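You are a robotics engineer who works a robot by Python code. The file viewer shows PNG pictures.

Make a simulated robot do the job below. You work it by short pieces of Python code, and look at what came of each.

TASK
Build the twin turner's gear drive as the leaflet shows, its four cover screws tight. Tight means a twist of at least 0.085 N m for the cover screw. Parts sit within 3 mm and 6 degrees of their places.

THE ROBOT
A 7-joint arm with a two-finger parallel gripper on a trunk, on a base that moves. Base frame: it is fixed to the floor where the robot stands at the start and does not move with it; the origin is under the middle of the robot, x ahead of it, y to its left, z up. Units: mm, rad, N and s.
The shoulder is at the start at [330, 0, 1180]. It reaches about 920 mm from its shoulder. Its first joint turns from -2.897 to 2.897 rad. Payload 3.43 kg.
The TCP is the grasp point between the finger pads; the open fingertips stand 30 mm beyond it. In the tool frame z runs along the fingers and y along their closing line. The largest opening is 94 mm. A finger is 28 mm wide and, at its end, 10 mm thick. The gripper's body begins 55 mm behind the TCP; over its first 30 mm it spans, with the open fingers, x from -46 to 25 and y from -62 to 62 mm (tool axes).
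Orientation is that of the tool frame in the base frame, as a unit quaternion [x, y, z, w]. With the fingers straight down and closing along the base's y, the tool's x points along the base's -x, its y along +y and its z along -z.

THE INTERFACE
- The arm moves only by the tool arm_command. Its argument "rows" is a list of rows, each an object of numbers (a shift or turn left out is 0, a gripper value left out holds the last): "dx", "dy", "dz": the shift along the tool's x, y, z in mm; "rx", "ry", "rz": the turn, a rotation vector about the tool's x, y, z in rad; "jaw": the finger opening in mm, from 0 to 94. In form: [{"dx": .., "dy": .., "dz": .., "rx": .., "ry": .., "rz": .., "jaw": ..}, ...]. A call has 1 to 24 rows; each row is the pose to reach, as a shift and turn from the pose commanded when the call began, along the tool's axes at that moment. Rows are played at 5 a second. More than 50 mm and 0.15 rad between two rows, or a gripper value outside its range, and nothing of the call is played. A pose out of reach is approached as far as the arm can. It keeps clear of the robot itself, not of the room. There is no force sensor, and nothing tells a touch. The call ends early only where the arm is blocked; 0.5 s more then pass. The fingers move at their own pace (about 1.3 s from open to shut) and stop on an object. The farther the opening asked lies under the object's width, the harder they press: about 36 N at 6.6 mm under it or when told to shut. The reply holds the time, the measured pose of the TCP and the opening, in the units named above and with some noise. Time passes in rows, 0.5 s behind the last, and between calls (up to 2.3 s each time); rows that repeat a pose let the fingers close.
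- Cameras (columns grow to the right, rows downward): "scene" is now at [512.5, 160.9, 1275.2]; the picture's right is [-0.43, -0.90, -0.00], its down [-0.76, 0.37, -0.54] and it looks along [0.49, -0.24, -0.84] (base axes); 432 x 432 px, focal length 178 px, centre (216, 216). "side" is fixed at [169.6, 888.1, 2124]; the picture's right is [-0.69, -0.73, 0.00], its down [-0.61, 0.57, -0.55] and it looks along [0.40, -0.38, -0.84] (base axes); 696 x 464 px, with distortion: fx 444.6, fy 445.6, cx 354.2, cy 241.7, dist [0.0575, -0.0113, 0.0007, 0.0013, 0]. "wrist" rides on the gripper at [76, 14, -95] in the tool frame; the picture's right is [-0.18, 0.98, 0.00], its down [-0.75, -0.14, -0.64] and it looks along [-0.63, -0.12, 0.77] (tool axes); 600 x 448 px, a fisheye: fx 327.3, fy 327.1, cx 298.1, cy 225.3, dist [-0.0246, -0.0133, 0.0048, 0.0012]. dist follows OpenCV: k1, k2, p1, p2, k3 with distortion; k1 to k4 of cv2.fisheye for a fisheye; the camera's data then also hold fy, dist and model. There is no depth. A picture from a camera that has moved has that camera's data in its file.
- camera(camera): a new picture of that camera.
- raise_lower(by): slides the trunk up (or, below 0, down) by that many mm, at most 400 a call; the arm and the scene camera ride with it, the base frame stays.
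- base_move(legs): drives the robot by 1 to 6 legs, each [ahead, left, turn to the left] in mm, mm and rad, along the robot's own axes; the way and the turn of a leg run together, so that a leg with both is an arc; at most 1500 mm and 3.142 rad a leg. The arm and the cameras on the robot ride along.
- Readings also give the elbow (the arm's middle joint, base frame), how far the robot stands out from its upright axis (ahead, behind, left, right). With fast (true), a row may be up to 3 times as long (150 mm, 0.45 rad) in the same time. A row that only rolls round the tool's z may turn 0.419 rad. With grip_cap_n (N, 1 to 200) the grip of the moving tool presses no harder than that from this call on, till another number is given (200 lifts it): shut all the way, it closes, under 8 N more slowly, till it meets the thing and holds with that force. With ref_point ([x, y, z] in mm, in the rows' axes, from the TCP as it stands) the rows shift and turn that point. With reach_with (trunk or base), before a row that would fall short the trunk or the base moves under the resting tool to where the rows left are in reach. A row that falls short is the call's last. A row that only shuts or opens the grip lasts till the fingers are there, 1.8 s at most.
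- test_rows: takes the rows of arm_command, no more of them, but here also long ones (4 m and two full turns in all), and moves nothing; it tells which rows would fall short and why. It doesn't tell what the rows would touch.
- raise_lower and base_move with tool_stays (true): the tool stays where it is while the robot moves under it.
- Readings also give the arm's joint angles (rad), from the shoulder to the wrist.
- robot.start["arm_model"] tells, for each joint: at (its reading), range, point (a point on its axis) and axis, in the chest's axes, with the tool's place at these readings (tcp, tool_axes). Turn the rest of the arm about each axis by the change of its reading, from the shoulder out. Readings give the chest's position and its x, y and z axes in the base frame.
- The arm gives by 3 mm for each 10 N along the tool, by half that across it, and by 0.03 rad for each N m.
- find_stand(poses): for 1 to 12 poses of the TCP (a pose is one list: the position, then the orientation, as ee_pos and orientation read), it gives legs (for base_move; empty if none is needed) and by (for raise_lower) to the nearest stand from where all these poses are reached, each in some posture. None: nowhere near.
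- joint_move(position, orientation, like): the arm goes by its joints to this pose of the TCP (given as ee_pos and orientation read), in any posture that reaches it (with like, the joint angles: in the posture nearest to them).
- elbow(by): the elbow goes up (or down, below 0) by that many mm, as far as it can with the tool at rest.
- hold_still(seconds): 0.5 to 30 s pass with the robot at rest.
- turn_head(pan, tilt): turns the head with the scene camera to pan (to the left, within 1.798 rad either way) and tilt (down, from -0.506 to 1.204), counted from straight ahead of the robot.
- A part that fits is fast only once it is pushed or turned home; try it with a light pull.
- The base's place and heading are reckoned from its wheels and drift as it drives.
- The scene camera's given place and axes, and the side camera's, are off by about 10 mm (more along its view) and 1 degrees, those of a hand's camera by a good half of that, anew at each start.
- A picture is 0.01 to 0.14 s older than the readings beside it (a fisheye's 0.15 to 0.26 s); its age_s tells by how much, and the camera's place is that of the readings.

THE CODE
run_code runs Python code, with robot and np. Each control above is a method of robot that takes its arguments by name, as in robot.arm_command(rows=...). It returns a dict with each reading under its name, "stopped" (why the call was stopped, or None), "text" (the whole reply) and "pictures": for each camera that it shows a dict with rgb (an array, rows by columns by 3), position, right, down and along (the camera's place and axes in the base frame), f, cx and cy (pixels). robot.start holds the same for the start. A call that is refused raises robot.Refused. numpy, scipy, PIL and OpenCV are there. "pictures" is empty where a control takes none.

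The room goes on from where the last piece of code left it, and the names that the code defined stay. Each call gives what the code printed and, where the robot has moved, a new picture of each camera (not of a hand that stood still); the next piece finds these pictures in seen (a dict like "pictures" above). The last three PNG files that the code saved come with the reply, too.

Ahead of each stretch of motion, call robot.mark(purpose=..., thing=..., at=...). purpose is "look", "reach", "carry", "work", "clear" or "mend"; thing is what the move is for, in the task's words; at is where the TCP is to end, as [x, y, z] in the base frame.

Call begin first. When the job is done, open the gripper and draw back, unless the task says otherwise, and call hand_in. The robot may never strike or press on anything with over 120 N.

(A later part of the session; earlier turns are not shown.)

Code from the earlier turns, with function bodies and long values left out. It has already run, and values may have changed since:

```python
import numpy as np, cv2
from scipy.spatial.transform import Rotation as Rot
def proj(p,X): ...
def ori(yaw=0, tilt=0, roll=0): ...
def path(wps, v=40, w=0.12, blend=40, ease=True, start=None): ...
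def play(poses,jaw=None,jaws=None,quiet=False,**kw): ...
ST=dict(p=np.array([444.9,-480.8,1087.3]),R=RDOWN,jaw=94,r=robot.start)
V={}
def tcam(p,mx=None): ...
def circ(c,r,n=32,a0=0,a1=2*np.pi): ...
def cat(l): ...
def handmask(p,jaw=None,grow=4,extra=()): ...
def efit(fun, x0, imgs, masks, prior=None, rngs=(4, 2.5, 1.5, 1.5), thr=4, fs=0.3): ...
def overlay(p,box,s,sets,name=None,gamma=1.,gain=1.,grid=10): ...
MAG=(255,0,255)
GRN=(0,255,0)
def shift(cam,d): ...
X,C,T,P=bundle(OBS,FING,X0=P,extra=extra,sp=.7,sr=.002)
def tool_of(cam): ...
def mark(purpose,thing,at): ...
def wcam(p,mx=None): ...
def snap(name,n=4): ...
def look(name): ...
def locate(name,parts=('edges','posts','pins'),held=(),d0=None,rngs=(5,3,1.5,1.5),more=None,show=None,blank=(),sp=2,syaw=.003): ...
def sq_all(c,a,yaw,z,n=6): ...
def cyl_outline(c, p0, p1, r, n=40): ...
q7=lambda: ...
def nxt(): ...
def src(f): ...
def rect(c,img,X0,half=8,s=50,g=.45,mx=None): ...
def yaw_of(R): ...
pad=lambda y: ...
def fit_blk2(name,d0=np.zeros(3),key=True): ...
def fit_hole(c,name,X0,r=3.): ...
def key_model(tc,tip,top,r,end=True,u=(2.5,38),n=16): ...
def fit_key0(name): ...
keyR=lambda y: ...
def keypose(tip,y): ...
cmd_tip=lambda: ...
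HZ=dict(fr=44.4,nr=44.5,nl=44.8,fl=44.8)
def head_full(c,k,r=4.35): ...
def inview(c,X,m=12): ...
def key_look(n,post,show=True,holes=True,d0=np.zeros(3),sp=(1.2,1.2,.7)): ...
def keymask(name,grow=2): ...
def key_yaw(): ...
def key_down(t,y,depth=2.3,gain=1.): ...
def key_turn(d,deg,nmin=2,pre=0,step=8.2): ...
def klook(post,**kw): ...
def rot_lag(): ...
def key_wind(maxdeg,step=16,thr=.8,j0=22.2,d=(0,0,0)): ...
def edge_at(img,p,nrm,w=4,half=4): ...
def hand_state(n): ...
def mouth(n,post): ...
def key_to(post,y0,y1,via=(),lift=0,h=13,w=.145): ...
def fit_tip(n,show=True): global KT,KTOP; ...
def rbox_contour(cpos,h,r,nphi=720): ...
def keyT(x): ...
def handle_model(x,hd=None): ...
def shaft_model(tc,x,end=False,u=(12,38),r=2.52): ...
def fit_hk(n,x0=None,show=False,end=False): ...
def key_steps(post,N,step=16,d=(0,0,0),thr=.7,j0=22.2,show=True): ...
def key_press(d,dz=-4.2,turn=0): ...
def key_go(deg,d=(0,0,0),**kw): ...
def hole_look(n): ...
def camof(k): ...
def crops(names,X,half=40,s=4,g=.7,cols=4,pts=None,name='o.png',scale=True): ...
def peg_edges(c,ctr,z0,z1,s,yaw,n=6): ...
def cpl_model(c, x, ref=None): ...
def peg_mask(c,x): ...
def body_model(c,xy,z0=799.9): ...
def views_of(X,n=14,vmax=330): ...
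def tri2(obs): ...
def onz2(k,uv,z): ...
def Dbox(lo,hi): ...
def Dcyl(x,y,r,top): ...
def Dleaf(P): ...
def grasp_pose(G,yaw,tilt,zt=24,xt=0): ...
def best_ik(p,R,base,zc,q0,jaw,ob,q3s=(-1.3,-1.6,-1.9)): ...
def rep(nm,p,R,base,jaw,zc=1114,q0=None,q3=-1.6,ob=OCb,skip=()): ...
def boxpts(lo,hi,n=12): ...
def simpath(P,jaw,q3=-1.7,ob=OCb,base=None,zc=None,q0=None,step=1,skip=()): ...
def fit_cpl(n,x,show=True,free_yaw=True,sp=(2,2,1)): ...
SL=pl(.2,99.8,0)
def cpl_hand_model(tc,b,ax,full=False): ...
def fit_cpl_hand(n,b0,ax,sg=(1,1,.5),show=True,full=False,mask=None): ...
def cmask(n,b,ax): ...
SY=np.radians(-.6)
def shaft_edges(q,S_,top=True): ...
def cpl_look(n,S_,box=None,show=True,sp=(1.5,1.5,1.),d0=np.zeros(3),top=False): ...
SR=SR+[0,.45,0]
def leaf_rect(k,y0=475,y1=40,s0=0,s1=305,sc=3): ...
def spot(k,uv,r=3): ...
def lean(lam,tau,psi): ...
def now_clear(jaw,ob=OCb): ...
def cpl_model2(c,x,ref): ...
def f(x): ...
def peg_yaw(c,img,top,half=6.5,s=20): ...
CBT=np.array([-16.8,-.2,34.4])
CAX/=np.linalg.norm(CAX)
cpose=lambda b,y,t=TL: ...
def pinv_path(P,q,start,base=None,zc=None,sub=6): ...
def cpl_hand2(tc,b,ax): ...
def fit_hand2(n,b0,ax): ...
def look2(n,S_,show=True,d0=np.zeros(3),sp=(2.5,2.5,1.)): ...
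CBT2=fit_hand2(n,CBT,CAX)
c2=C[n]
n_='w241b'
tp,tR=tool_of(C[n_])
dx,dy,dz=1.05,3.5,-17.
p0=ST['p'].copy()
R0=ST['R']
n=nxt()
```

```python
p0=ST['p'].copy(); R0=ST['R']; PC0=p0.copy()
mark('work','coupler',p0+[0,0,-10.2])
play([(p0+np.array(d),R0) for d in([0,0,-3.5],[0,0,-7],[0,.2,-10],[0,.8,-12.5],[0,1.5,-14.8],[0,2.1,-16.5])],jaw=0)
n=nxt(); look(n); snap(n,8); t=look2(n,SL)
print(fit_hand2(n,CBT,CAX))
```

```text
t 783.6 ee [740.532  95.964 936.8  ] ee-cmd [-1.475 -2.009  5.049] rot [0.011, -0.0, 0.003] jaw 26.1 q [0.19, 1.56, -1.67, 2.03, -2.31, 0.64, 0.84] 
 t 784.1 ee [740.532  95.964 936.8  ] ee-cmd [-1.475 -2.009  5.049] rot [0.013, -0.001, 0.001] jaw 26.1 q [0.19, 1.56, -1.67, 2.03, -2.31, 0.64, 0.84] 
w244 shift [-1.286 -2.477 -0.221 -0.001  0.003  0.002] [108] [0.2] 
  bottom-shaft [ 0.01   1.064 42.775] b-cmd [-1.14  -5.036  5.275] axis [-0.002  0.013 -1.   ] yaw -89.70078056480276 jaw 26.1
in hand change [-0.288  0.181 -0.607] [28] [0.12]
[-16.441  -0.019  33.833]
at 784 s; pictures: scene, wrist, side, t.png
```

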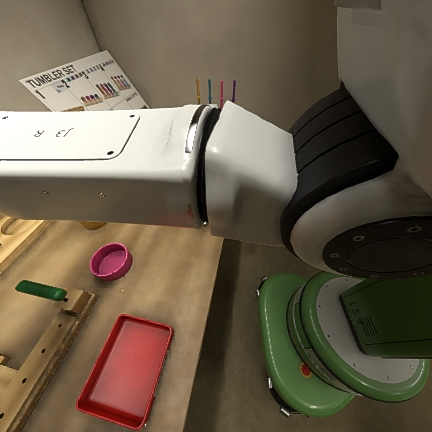

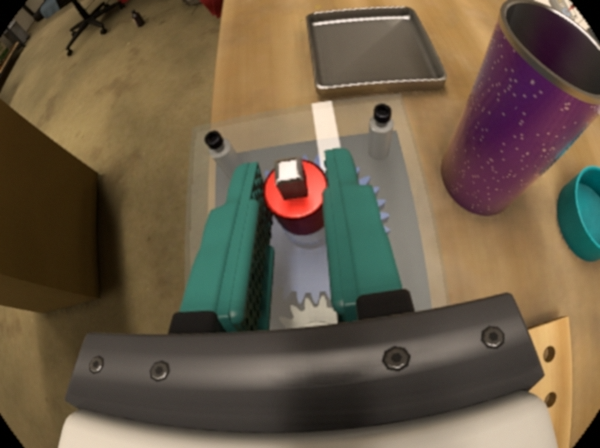

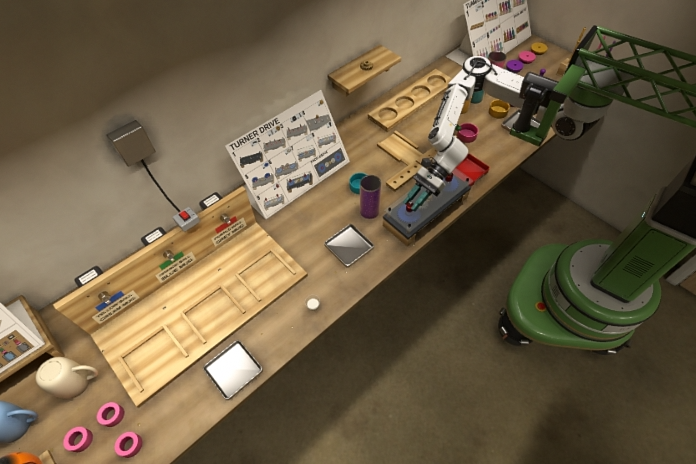

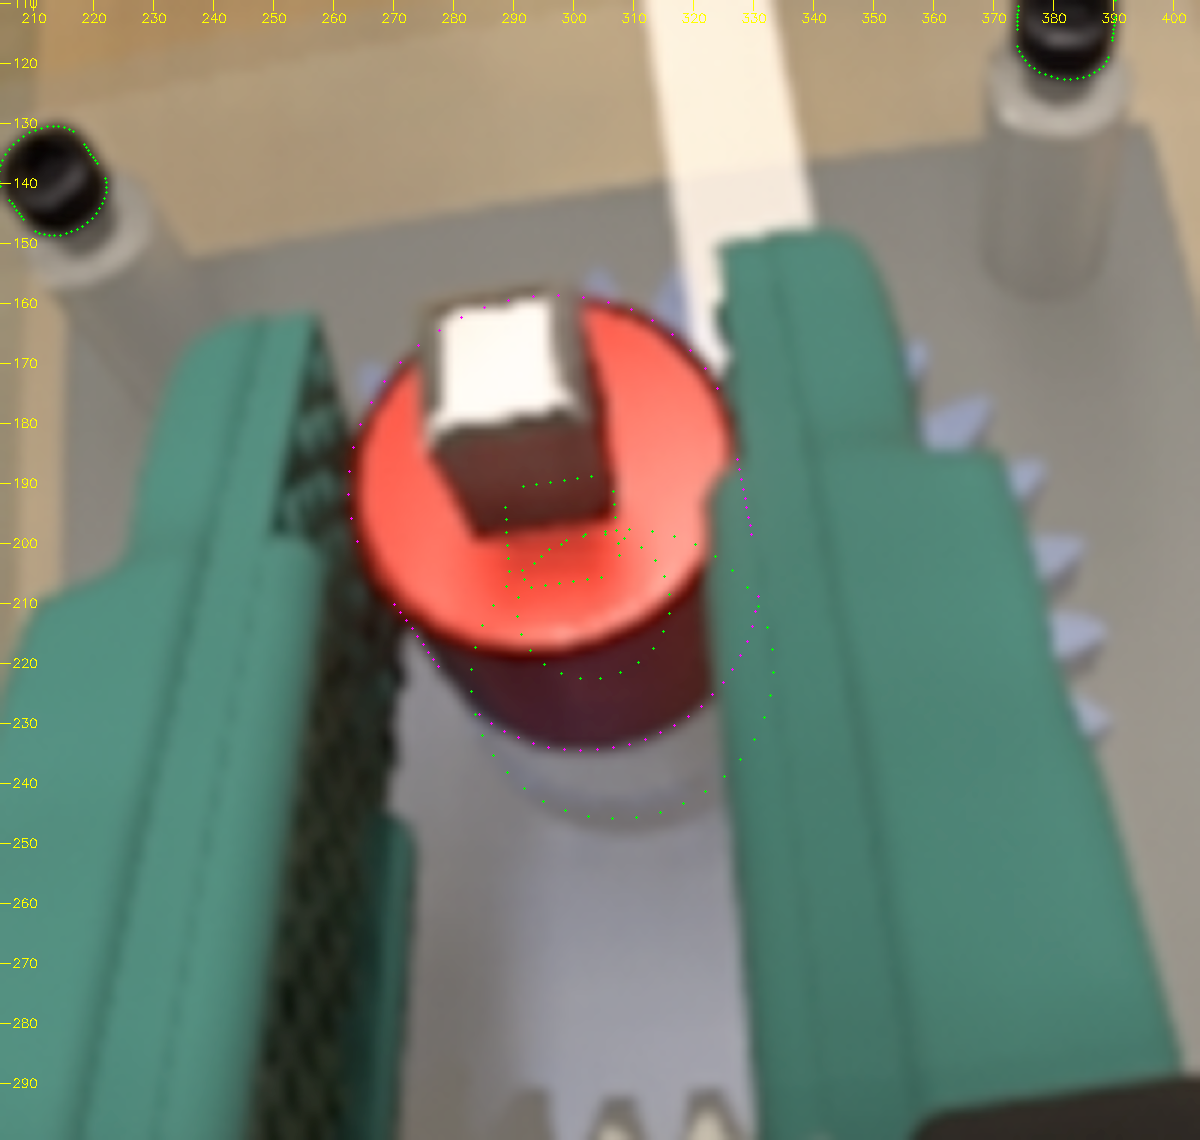

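```python
R0=ST['R']
mark('work','coupler',PC0+[0,0,-10.2])
play([(PC0+np.array(d),R0) for d in([0,2.3,-18],[0,2.5,-19])],jaw=0)
n=nxt(); look(n); snap(n,8); t=look2(n,SL)
print(fit_hand2(n,CBT,CAX))
```

```text
t 784.7 ee [740.537  96.064 936.5  ] ee-cmd [-1.469 -2.309  7.249] rot [0.021, -0.0, 0.003] jaw 26.1 q [0.19, 1.54, -1.68, 2.03, -2.36, 0.63, 0.85] 
 t 785.2 ee [740.543  96.163 936.5  ] ee-cmd [-1.464 -2.209  7.249] rot [0.022, -0.002, 0.002] jaw 26.1 q [0.19, 1.54, -1.68, 2.03, -2.36, 0.63, 0.85] 
w245 shift [-0.545 -2.417  0.207  0.     0.002  0.003] [108] [0.2] 
  bottom-shaft [-0.108  1.371 42.927] b-cmd [-1.258 -5.129  7.927] axis [-0.     0.022 -1.   ] yaw -89.66764314073387 jaw 26.1
in hand change [-0.365  0.068 -0.465] [29] [0.12]
[-16.601  -0.132  33.844]
at 785 s; pictures: scene, wrist, side, t.png
```

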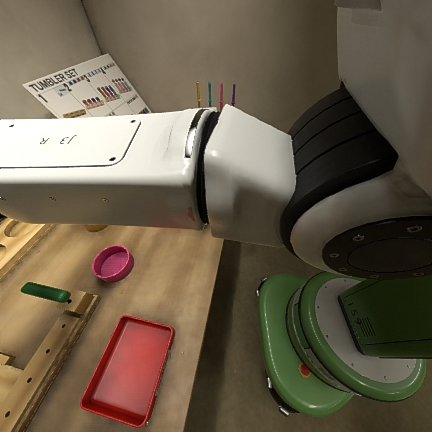

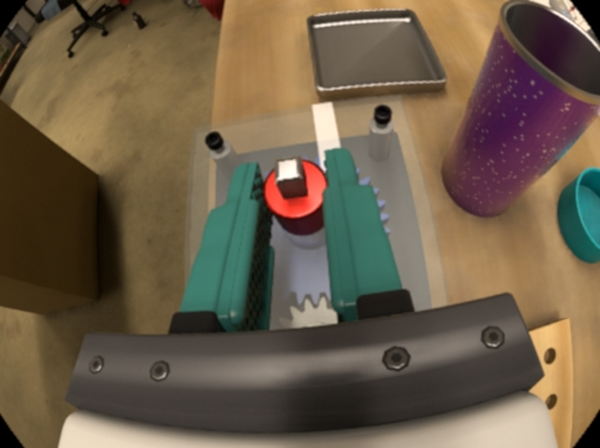

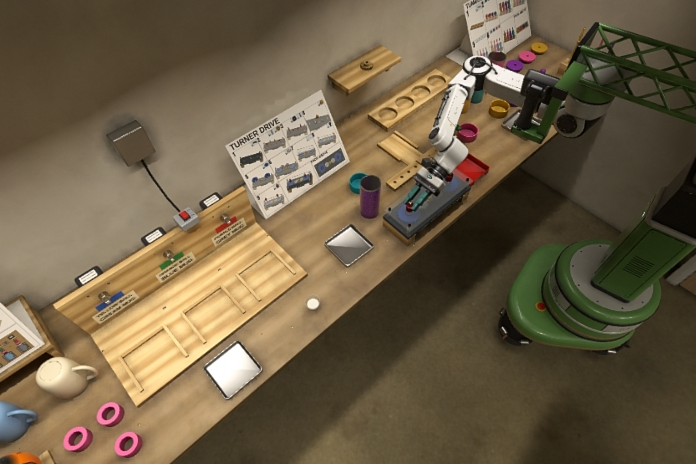

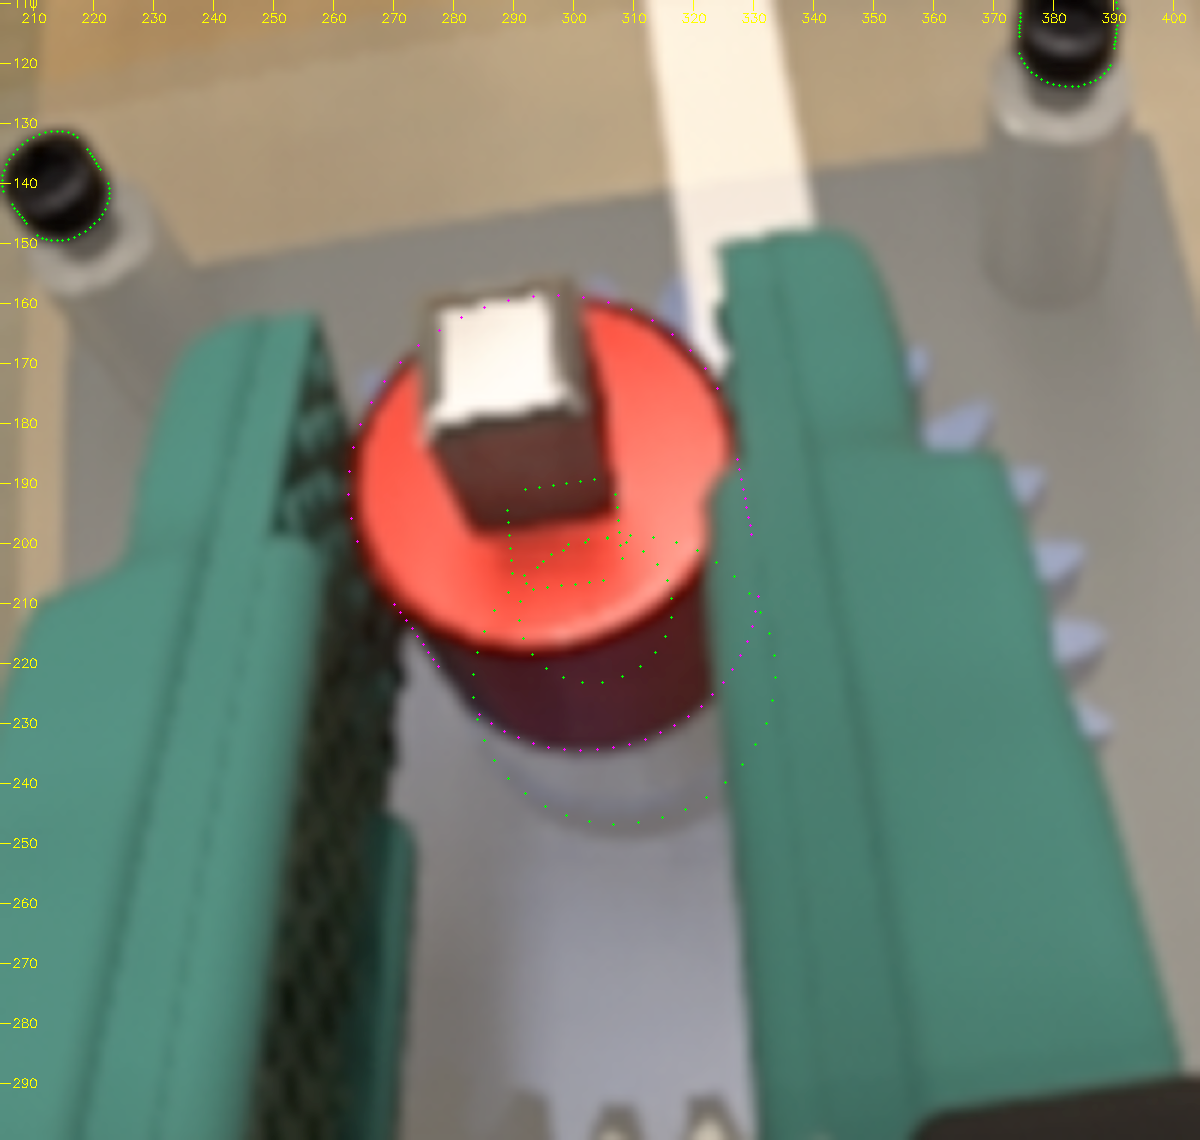

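```python
R0=ST['R']; pN=PC0+[0,.3,-11.2]
W=[(pN,R0),(pN+[0,-25,40],R0),(pN+[-20,-200,160],R0)]
P=path(W[1:],v=220,start=W[0])
print(len(P)); 
for p,R in P: print(np.round(p,1))
print(ST['r'].keys())
try: print(simpath(P,50))
except Exception as e: print('sim',repr(e))
try: print(pinv_path(P,np.array(ST['r']['joints']) if 'joints' in ST['r'] else None,(pN,R0)))
except Exception as e: print('pinv',repr(e))
```

```text
4
[ 737.4   30.9 1004.7]
[ 726.9  -60.7 1067.5]
[ 722.5  -99.9 1094.4]
[ 722.  -103.8 1097.1]
dict_keys(['stopped', 'text', 'time', 'ee_pos', 'orientation', 'grip_width', 'joint angles', 'elbow', 'trunk travel left (down, up)', 'robot x, y, heading', 'stands out', 'chest position', 'chest axes', 'head pan, tilt', 'pictures'])
   0 [737.0, 31.0, 1005.0] [0.31, 1.94, -1.7, 2.23, -2.32, 0.5, 1.19] 0.0 [(76, 'cover', 'finger'), (117, 'purple', 'finger')]
   1 [727.0, -61.0, 1067.0] [0.54, 2.63, -1.7, 2.66, -3.36, 0.44, 2.65] 0.0 [(139, 'cover', 'finger'), (151, 'screws', 'body')]
   2 [722.0, -100.0, 1094.0] [0.8, 2.95, -1.7, 2.81, -3.98, 0.66, 3.25] 0.0 [(166, 'cover', 'finger'), (167, 'screws', 'finger')]
   3 [722.0, -104.0, 1097.0] [0.84, 2.99, -1.7, 2.82, -4.05, 0.69, 3.3] 0.0 [(168, 'cover', 'finger'), (169, 'screws', 'finger')]
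[ 0.836  2.985 -1.7    2.822 -4.046  0.694  3.3  ]
pinv IndexError('too many indices for array: array is 0-dimensional, but 1 were indexed')
at 785 s; pictures: none, as the robot has not moved
```

```python
q=np.array(ST['r']['joint angles'])
for d,yaw,tilt in (([0,-50,140],270,-57.8),([0,-70,150],270,-40),([0,-110,160],270,-25),([0,-140,170],270,-15),([-40,-100,170],270,-30),([0,-90,180],270,-30)):
    R1=ori(yaw,tilt); W=[(pN+[0,-18,40],R0),(pN+d,R1)]
    P=path(W,v=32,w=.1,blend=25,start=(pN,R0))
    o=pinv_path(P,q,(pN,R0))
    print(d,tilt,len(P),np.round(np.array(o[-1] if isinstance(o,list) else o),2) if not isinstance(o,tuple) else o)
print(q, ST['r']['head pan, tilt'], ST['r']['elbow'])
```

```text
[0, -50, 140] -57.8 8 [ 0.35  1.87 -1.5   2.12 -1.89  0.59  0.75]
[0, -70, 150] -40 8 [ 0.32  1.99 -1.5   2.01 -1.44  0.8   0.43]
[0, -110, 160] -25 10 [ 0.33  2.06 -1.48  1.97 -1.21  1.04  0.29]
[0, -140, 170] -15 12 [ 0.34  2.11 -1.48  1.94 -1.09  1.21  0.23]
[-40, -100, 170] -30 9 [ 0.3   2.06 -1.42  2.04 -1.29  0.99  0.46]
[0, -90, 180] -30 9 [ 0.32  2.05 -1.45  1.94 -1.23  1.    0.3 ]
[ 0.19   1.538 -1.682  2.026 -2.356  0.627  0.852] [-1.548, 0.901] [917.6, -321.9, 1113.3]
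at 785 s; pictures: none, as the robot has not moved
```

```python
R1=ori(270,-27); pe=pN+[0,-110,170]
P=path([(pN+[0,-18,40],R0),(pe,R1)],v=32,w=.1,blend=25,start=(pN,R0))
mark('clear','coupler',pe)
poses=[(PC0+[0,1.3,-14.5],R0),(pN,R0),(pN,R0)]+list(P)
jaws=[0,0,44]+[44 if i<3 else 80 for i in range(len(P))]
play(poses,jaws=jaws)
n=nxt(); look(n); snap(n,8); print(n)
```

```text
t 788.6 ee [ 741.634  -17.273 1107.3  ] ee-cmd [-0.373 -3.446  0.249] rot [0.006, 0.002, 0.009] jaw 79.5 q [0.33, 1.93, -1.35, 1.98, -1.31, 1.17, 0.34] 
 t 789.1 ee [ 741.745  -17.079 1107.1  ] ee-cmd [-0.262 -3.251  0.049] rot [0.006, 0.002, 0.006] jaw 79.5 q [0.33, 1.93, -1.35, 1.98, -1.31, 1.16, 0.34] 
w246
at 789 s; pictures: scene, wrist, side
```

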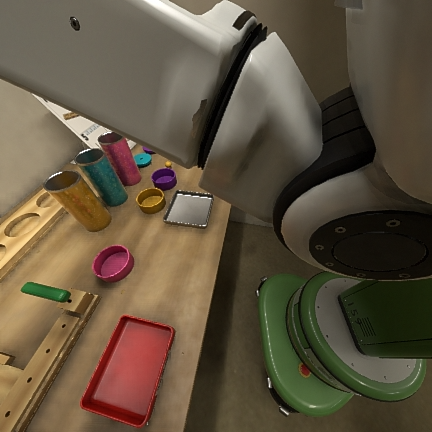

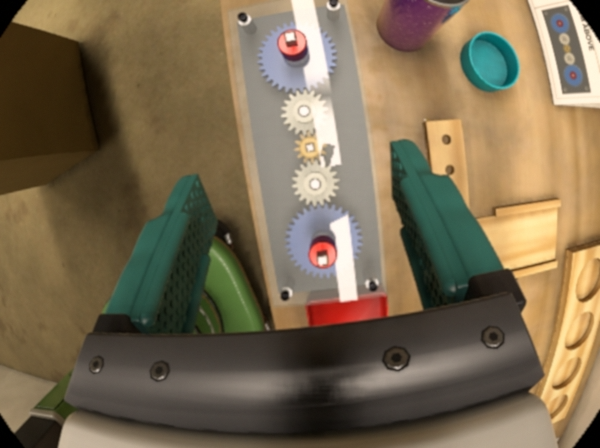

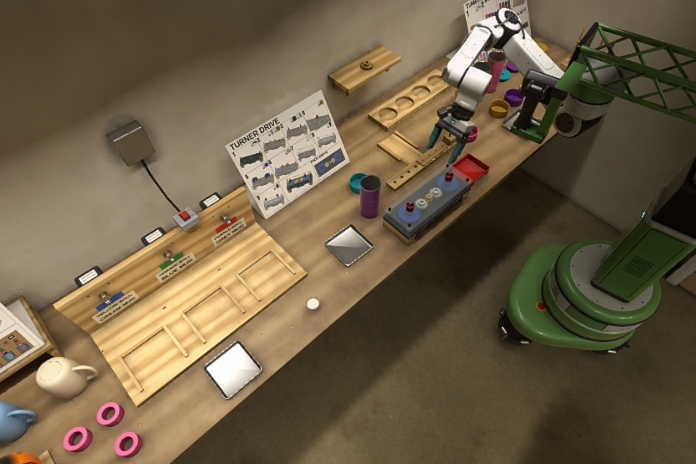

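```python
import os,glob,cv2
from PIL import Image
print(sorted(glob.glob('*.png'),key=os.path.getmtime))
print([k for k in V][:30], len(V))
c=wcam(V['w246']); sg=np.r_[4,4,4,.01,.01,.01]; x0=np.zeros(6)
H=cat([head_full(c,k) for k in('nl','fl','nr','fr')])
x,info=efit(lambda x:[(shift(c,x),*H)],x0.copy(),[V['w246']['f32']],[handmask(V['w246'],grow=1)*False],prior=lambda x:(x-x0)/sg,rngs=(6,4,2.5,1.5,1.5)); c2=shift(c,x); print(x,info)
pts=np.vstack([H[0]]+[circ(S+[0,0,z],13,40)[0] for S in(SL,SR) for z in(44,)])
overlay(c2,(220,0,400,320),4,[(proj(c2,pts),GRN)],name='t.png',grid=20,gamma=1.)
s=robot.camera(camera='side')['pictures']['side']['rgb']
acc=np.mean([robot.camera(camera='side')['pictures']['side']['rgb'].astype(float) for _ in range(8)],0)
Image.fromarray(cv2.resize(acc[140:260,340:500].astype(np.uint8),None,fx=7,fy=7,interpolation=cv2.INTER_CUBIC)).save('s.png')
```

```text
9],
       [-0.164, -0.986],
       [-0.274, -0.962],
       [-0.378, -0.926],
       [-0.478, -0.879],
       [-0.572, -0.82 ],
       [-0.661, -0.751],
       [-0.744, -0.668],
       [-0.82 , -0.573],
       [-0.887, -0.462],
       [-0.941, -0.337],
       [-0.98 , -0.198],
       [-0.999, -0.046],
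       [-0.993,  0.115],
       [-0.961,  0.278],
       [-0.801,  0.599],
       [-0.801,  0.599],
       [-0.801,  0.599],
       [-0.801,  0.599],
       [-0.801,  0.599],
       [-0.801,  0.599],
       [-0.8  ,  0.599],
       [-0.832,  0.555],
       [-0.832,  0.555],
       [-0.832,  0.555],
       [-0.832,  0.555],
       [-0.832,  0.555],
       [-0.832,  0.555],
       [-0.832,  0.555],
       [-0.965,  0.264],
       [-0.908,  0.42 ],
       [-0.831,  0.557],
       [-0.74 ,  0.672],
       [-0.641,  0.768],
       [-0.536,  0.844],
       [-0.428,  0.904],
       [-0.319,  0.948],
       [-0.209,  0.978],
       [-0.097,  0.995],
       [ 0.015,  1.   ],
       [ 0.129,  0.992],
       [ 0.244,  0.97 ],
       [ 0.361,  0.933],
       [ 0.477,  0.879],
       [ 0.593,  0.805],
       [ 0.704,  0.71 ],
       [ 0.806,  0.592],
       [ 0.892,  0.452],
       [ 0.957,  0.291],
       [ 0.948, -0.317],
       [ 0.887, -0.461],
       [ 0.809, -0.587],
       [ 0.72 , -0.694],
       [ 0.623, -0.782],
       [ 0.521, -0.853],
       [ 0.417, -0.909],
       [ 0.311, -0.95 ],
       [ 0.204, -0.979],
       [ 0.097, -0.995],
       [-0.012, -1.   ],
       [-0.123, -0.992],
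       [-0.234, -0.972],
       [-0.347, -0.938],
       [-0.46 , -0.888],
       [-0.572, -0.82 ],
       [-0.68 , -0.733],
       [-0.781, -0.625],
       [-0.869, -0.496],
       [-0.938, -0.347],
       [-1.   ,  0.018],
       [-1.   ,  0.019],
       [-1.   ,  0.019],
       [-1.   ,  0.019],
       [-1.   ,  0.019],
       [-1.   ,  0.019],
       [-1.   ,  0.019],
       [-0.999, -0.042],
       [-0.999, -0.042],
       [-0.999, -0.042],
       [-0.999, -0.042],
       [-0.999, -0.042],
       [-0.999, -0.042],
       [-0.999, -0.042],
       [ 0.999,  0.041],
       [ 0.993, -0.115],
       [ 0.964, -0.265],
       [ 0.915, -0.404],
       [ 0.848, -0.53 ],
       [ 0.767, -0.642],
       [ 0.675, -0.738],
       [ 0.573, -0.819],
       [ 0.465, -0.885],
       [ 0.351, -0.937],
       [ 0.231, -0.973],
       [ 0.108, -0.994],
       [-0.019, -1.   ],
       [-0.148, -0.989],
       [-0.278, -0.961],
       [-0.407, -0.914],
       [-0.532, -0.847],
       [-0.651, -0.759],
       [-0.758, -0.652],
       [-0.85 , -0.526],
       [-1.   ,  0.008],
       [-0.988,  0.157],
       [-0.954,  0.299],
       [-0.903,  0.43 ],
       [-0.835,  0.55 ],
       [-0.755,  0.655],
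       [-0.665,  0.747],
       [-0.566,  0.825],
       [-0.46 ,  0.888],
       [-0.349,  0.937],
       [-0.233,  0.973],
       [-0.113,  0.994],
       [ 0.01 ,  1.   ],
       [ 0.135,  0.991],
       [ 0.261,  0.965],
       [ 0.386,  0.923],
       [ 0.508,  0.861],
       [ 0.624,  0.782],
       [ 0.73 ,  0.683],
       [ 0.824,  0.567],
       [ 0.962,  0.271],
       [ 0.962,  0.271],
       [ 0.962,  0.271],
       [ 0.962,  0.271],
       [ 0.962,  0.271],
       [ 0.962,  0.271],
       [ 0.962,  0.271],
       [ 0.947,  0.32 ],
       [ 0.947,  0.32 ],
       [ 0.947,  0.32 ],
       [ 0.947,  0.32 ],
       [ 0.947,  0.32 ],
       [ 0.947,  0.32 ],
       [ 0.947,  0.32 ],
       [ 0.862, -0.507],
       [ 0.772, -0.635],
       [ 0.666, -0.746],
       [ 0.547, -0.837],
       [ 0.42 , -0.907],
       [ 0.289, -0.957],
       [ 0.156, -0.988],
       [ 0.023, -1.   ],
       [-0.107, -0.994],
       [-0.233, -0.972],
       [-0.355, -0.935],
       [-0.47 , -0.882],
       [-0.579, -0.815],
       [-0.68 , -0.733],
       [-0.771, -0.637],
       [-0.85 , -0.526],
       [-0.916, -0.402],
       [-0.964, -0.266],
       [-0.993, -0.12 ],
       [-0.999,  0.033],
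       [-0.832,  0.554],
       [-0.741,  0.672],
       [-0.635,  0.772],
       [-0.519,  0.855],
       [-0.395,  0.919],
       [-0.268,  0.963],
       [-0.139,  0.99 ],
       [-0.011,  1.   ],
       [ 0.114,  0.993],
       [ 0.236,  0.972],
       [ 0.354,  0.935],
       [ 0.466,  0.885],
       [ 0.572,  0.82 ],
       [ 0.67 ,  0.743],
       [ 0.759,  0.651],
       [ 0.837,  0.547],
       [ 0.903,  0.43 ],
       [ 0.953,  0.302],
       [ 0.986,  0.164],
       [ 1.   ,  0.019],
       [ 0.952, -0.308],
       [ 0.952, -0.308],
       [ 0.952, -0.307],
       [ 0.952, -0.307],
       [ 0.952, -0.307],
       [ 0.952, -0.307],
       [ 0.952, -0.307],
       [ 0.967, -0.254],
       [ 0.967, -0.254],
       [ 0.967, -0.254],
       [ 0.967, -0.254],
       [ 0.967, -0.254],
       [ 0.967, -0.254],
       [ 0.967, -0.254]]), array([ True,  True,  True,  True,  True,  True,  True,  True,  True,  True,  True,  True,  True,  True,  True,  True,  True,  True,  True,  True,  True,
        True,  True,  True,  True,  True,  True,  True,  True,  True,  True,  True,  True,  True,  True,  True,  True,  True,  True,  True,  True,  True,
        True,  True,  True,  True,  True,  True,  True,  True,  True,  True,  True,  True, False, False, False, False, False, False, False, False, False,
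       False, False, False, False, False, False, False, False, False, False, False,  True,  True,  True,  True,  True,  True,  True,  True,  True,  True,
        True,  True,  True,  True,  True,  True,  True,  True,  True,  True,  True, False, False, False, False, False, False,  True,  True,  True, False,
       False, False, False,  True,  True,  True,  True,  True,  True,  True,  True,  True,  True,  True,  True,  True,  True,  True,  True,  True,  True,
        True,  True,  True,  True,  True,  True,  True,  True,  True,  True,  True,  True,  True,  True,  True,  True,  True,  True,  True,  True,  True,
        True,  True,  True,  True,  True,  True,  True,  True,  True,  True,  True,  True,  True,  True,  True,  True,  True,  True,  True,  True,  True,
        True,  True,  True,  True,  True,  True,  True,  True,  True,  True,  True,  True,  True,  True,  True,  True,  True,  True,  True,  True,  True,
        True,  True,  True,  True,  True,  True,  True,  True,  True,  True,  True,  True,  True,  True,  True,  True,  True,  True,  True,  True,  True,
        True,  True,  True,  True,  True,  True]))], 'n': [186], 'med': [0.14], 'sd': array([0.693, 0.727, 0.12 , 0.002, 0.002, 0.   ]), 'r': [array([ 0.475,  0.458,  0.342,  0.216,  0.133,  0.099,  0.112,  0.186,  0.235,  0.163,  0.062,  0.116,  0.253,  0.331,  0.398,  0.434,  0.413,  0.305,  0.133,
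        0.028, -0.945, -0.956, -0.897, -0.76 , -0.537, -0.171,  0.41 ,  1.468,  2.257,  2.397,  2.309,  1.951,  1.469,  0.822,  0.328, -0.035, -0.318, -0.449,
       -0.51 , -0.589,  0.505,  0.296,  0.065, -0.139, -0.289, -0.368, -0.381, -0.505, -0.477, -0.417, -0.289, -0.11 ,  0.082,  0.244, -0.736, -0.619, -0.543,
       -0.547, -0.533, -0.112,  0.829,  1.339,  1.649,  1.92 ,  1.919,  1.607,  1.277,  1.117,  0.776,  0.283, -0.085, -0.335, -0.465, -0.596,  1.03 , -0.785,
       -0.715, -0.578, -1.072, -1.21 , -1.144, -0.964, -0.74 , -0.584, -0.495, -0.357, -0.082,  0.275,  0.295,  0.174,  0.169,  0.173,  0.02 , -0.151, -0.22 ,
       -0.137,  0.063,  0.265, -1.53 , -1.395, -1.138, -0.777, -0.263,  0.331,  0.884,  1.344,  1.534,  1.443,  1.168,  0.808,  0.485,  0.195, -0.116, -0.543,
       -0.935, -1.192, -1.157, -0.753,  1.244,  1.156,  1.08 ,  0.979,  0.843,  0.686,  0.505,  0.626,  0.605,  0.547,  0.451,  0.335,  0.21 ,  0.051, -2.028,
       -1.12 , -0.581, -0.355, -0.26 , -0.164, -0.15 , -0.131,  0.006,  0.167,  0.261,  0.233,  0.196,  0.13 ,  0.041,  0.021,  0.086,  0.235,  0.257,  0.011,
       -1.438, -1.296, -1.062, -0.696, -0.425, -0.193,  0.104,  0.222,  0.063, -0.148, -0.165, -0.042,  0.009, -0.207, -0.647, -1.148, -1.601, -1.973, -2.276,
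       -2.456,  1.215,  1.065,  0.917,  0.768,  0.613,  0.45 ,  0.3  , -2.384, -2.382, -2.396, -2.417, -2.427, -2.408, -2.363])]}
at 789 s; pictures: t.png, s.png
```

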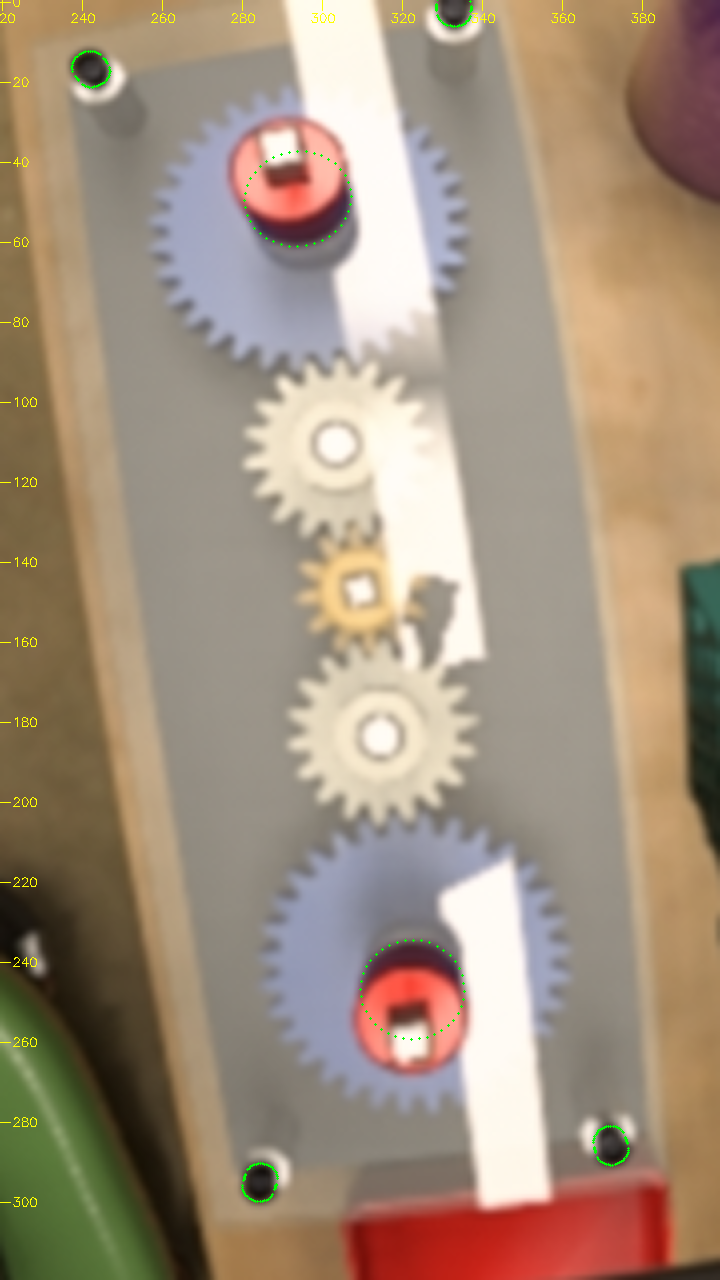

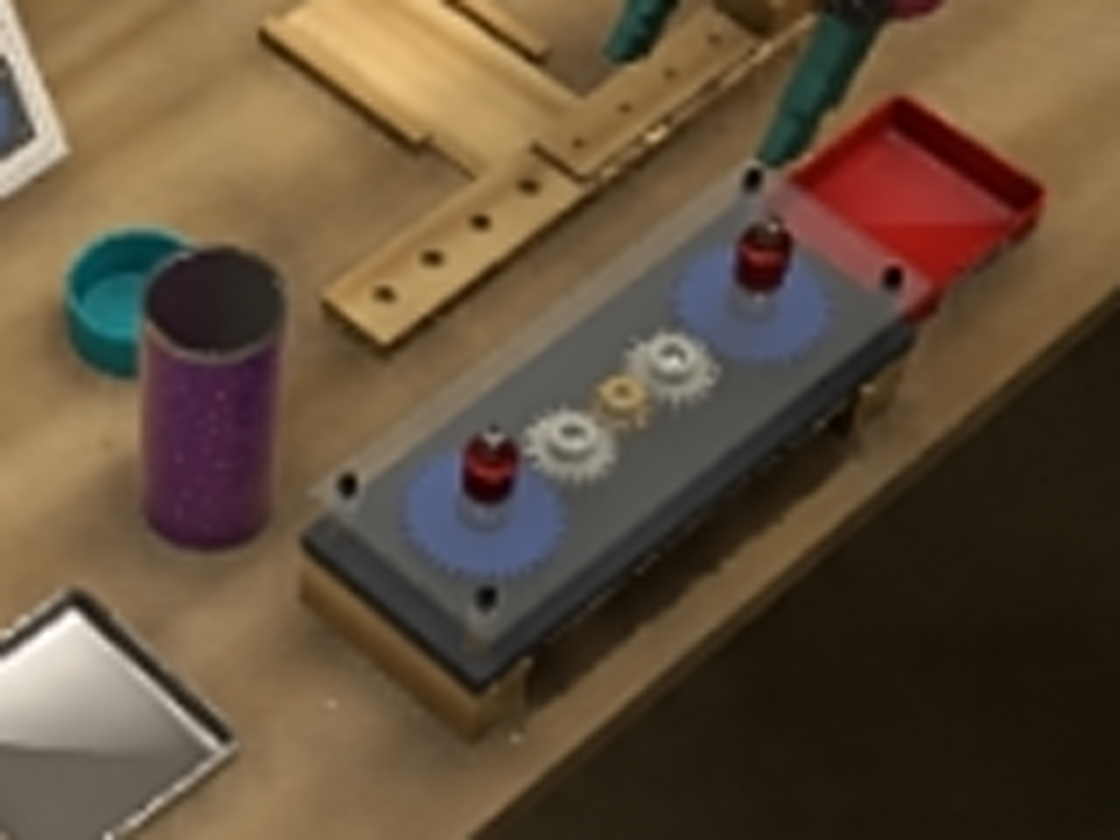

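```python
print(sorted(glob.glob('*.png'),key=os.path.getmtime))
print(list(V)[:40])
a=robot.start['pictures']['side']['rgb']; b=acc.astype(np.uint8)
Image.fromarray(cv2.resize(np.vstack([a[0:330,200:620],b[0:330,200:620]]),None,fx=2.4,fy=2.4,interpolation=cv2.INTER_CUBIC)).save('s.png')
```

```text
['c.png', 'b.png', 'a.png', 'o2.png', 'm.png', 'o.png', 't.png', 's.png']
['w0', 'c0', 's0', 'w1', 'w2', 'w3', 'w4', 'w4b', 'w5', 'w6', 'w7', 'w7b', 'w8', 'w9', 'w10', 'w11', 'w12', 'w13', 'w14', 'w15', 'w16', 'w17', 'c1', 'w18', 'w19', 'w20', 'w21', 'w22', 'w23', 'w24', 'w25', 'w26', 'w27', 'w28', 'w29', 'c2', 's1', 'w30', 'c3', 'w31']
at 789 s; pictures: s.png
```

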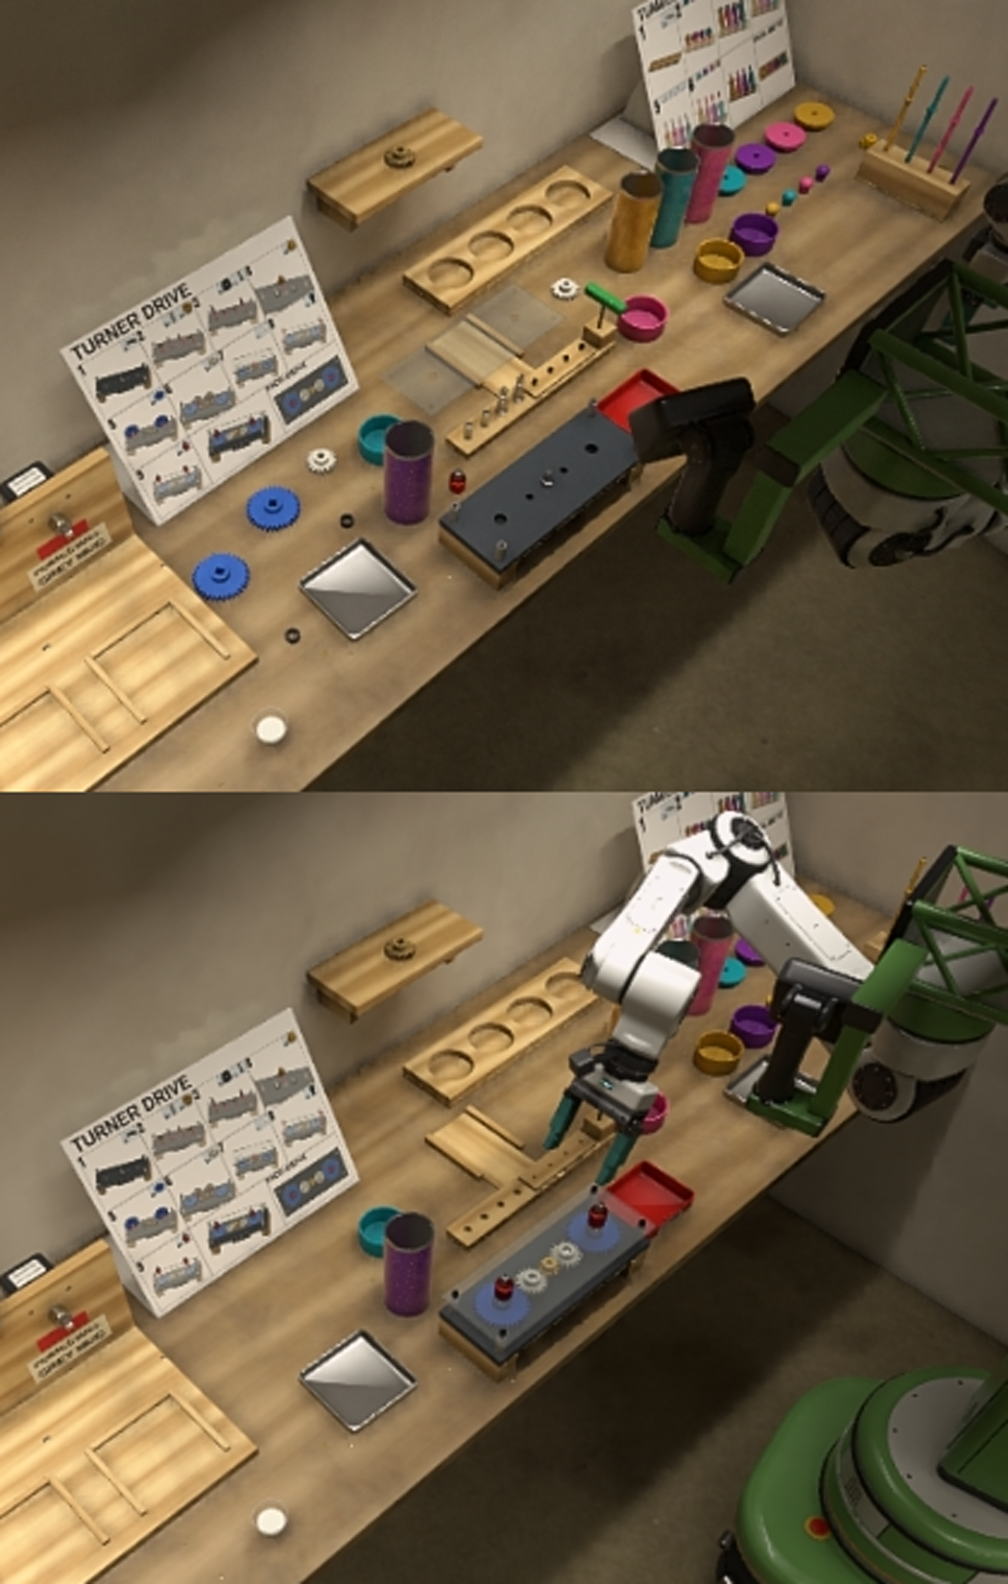

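Request:
hand_in()

```text
Handed in.
```

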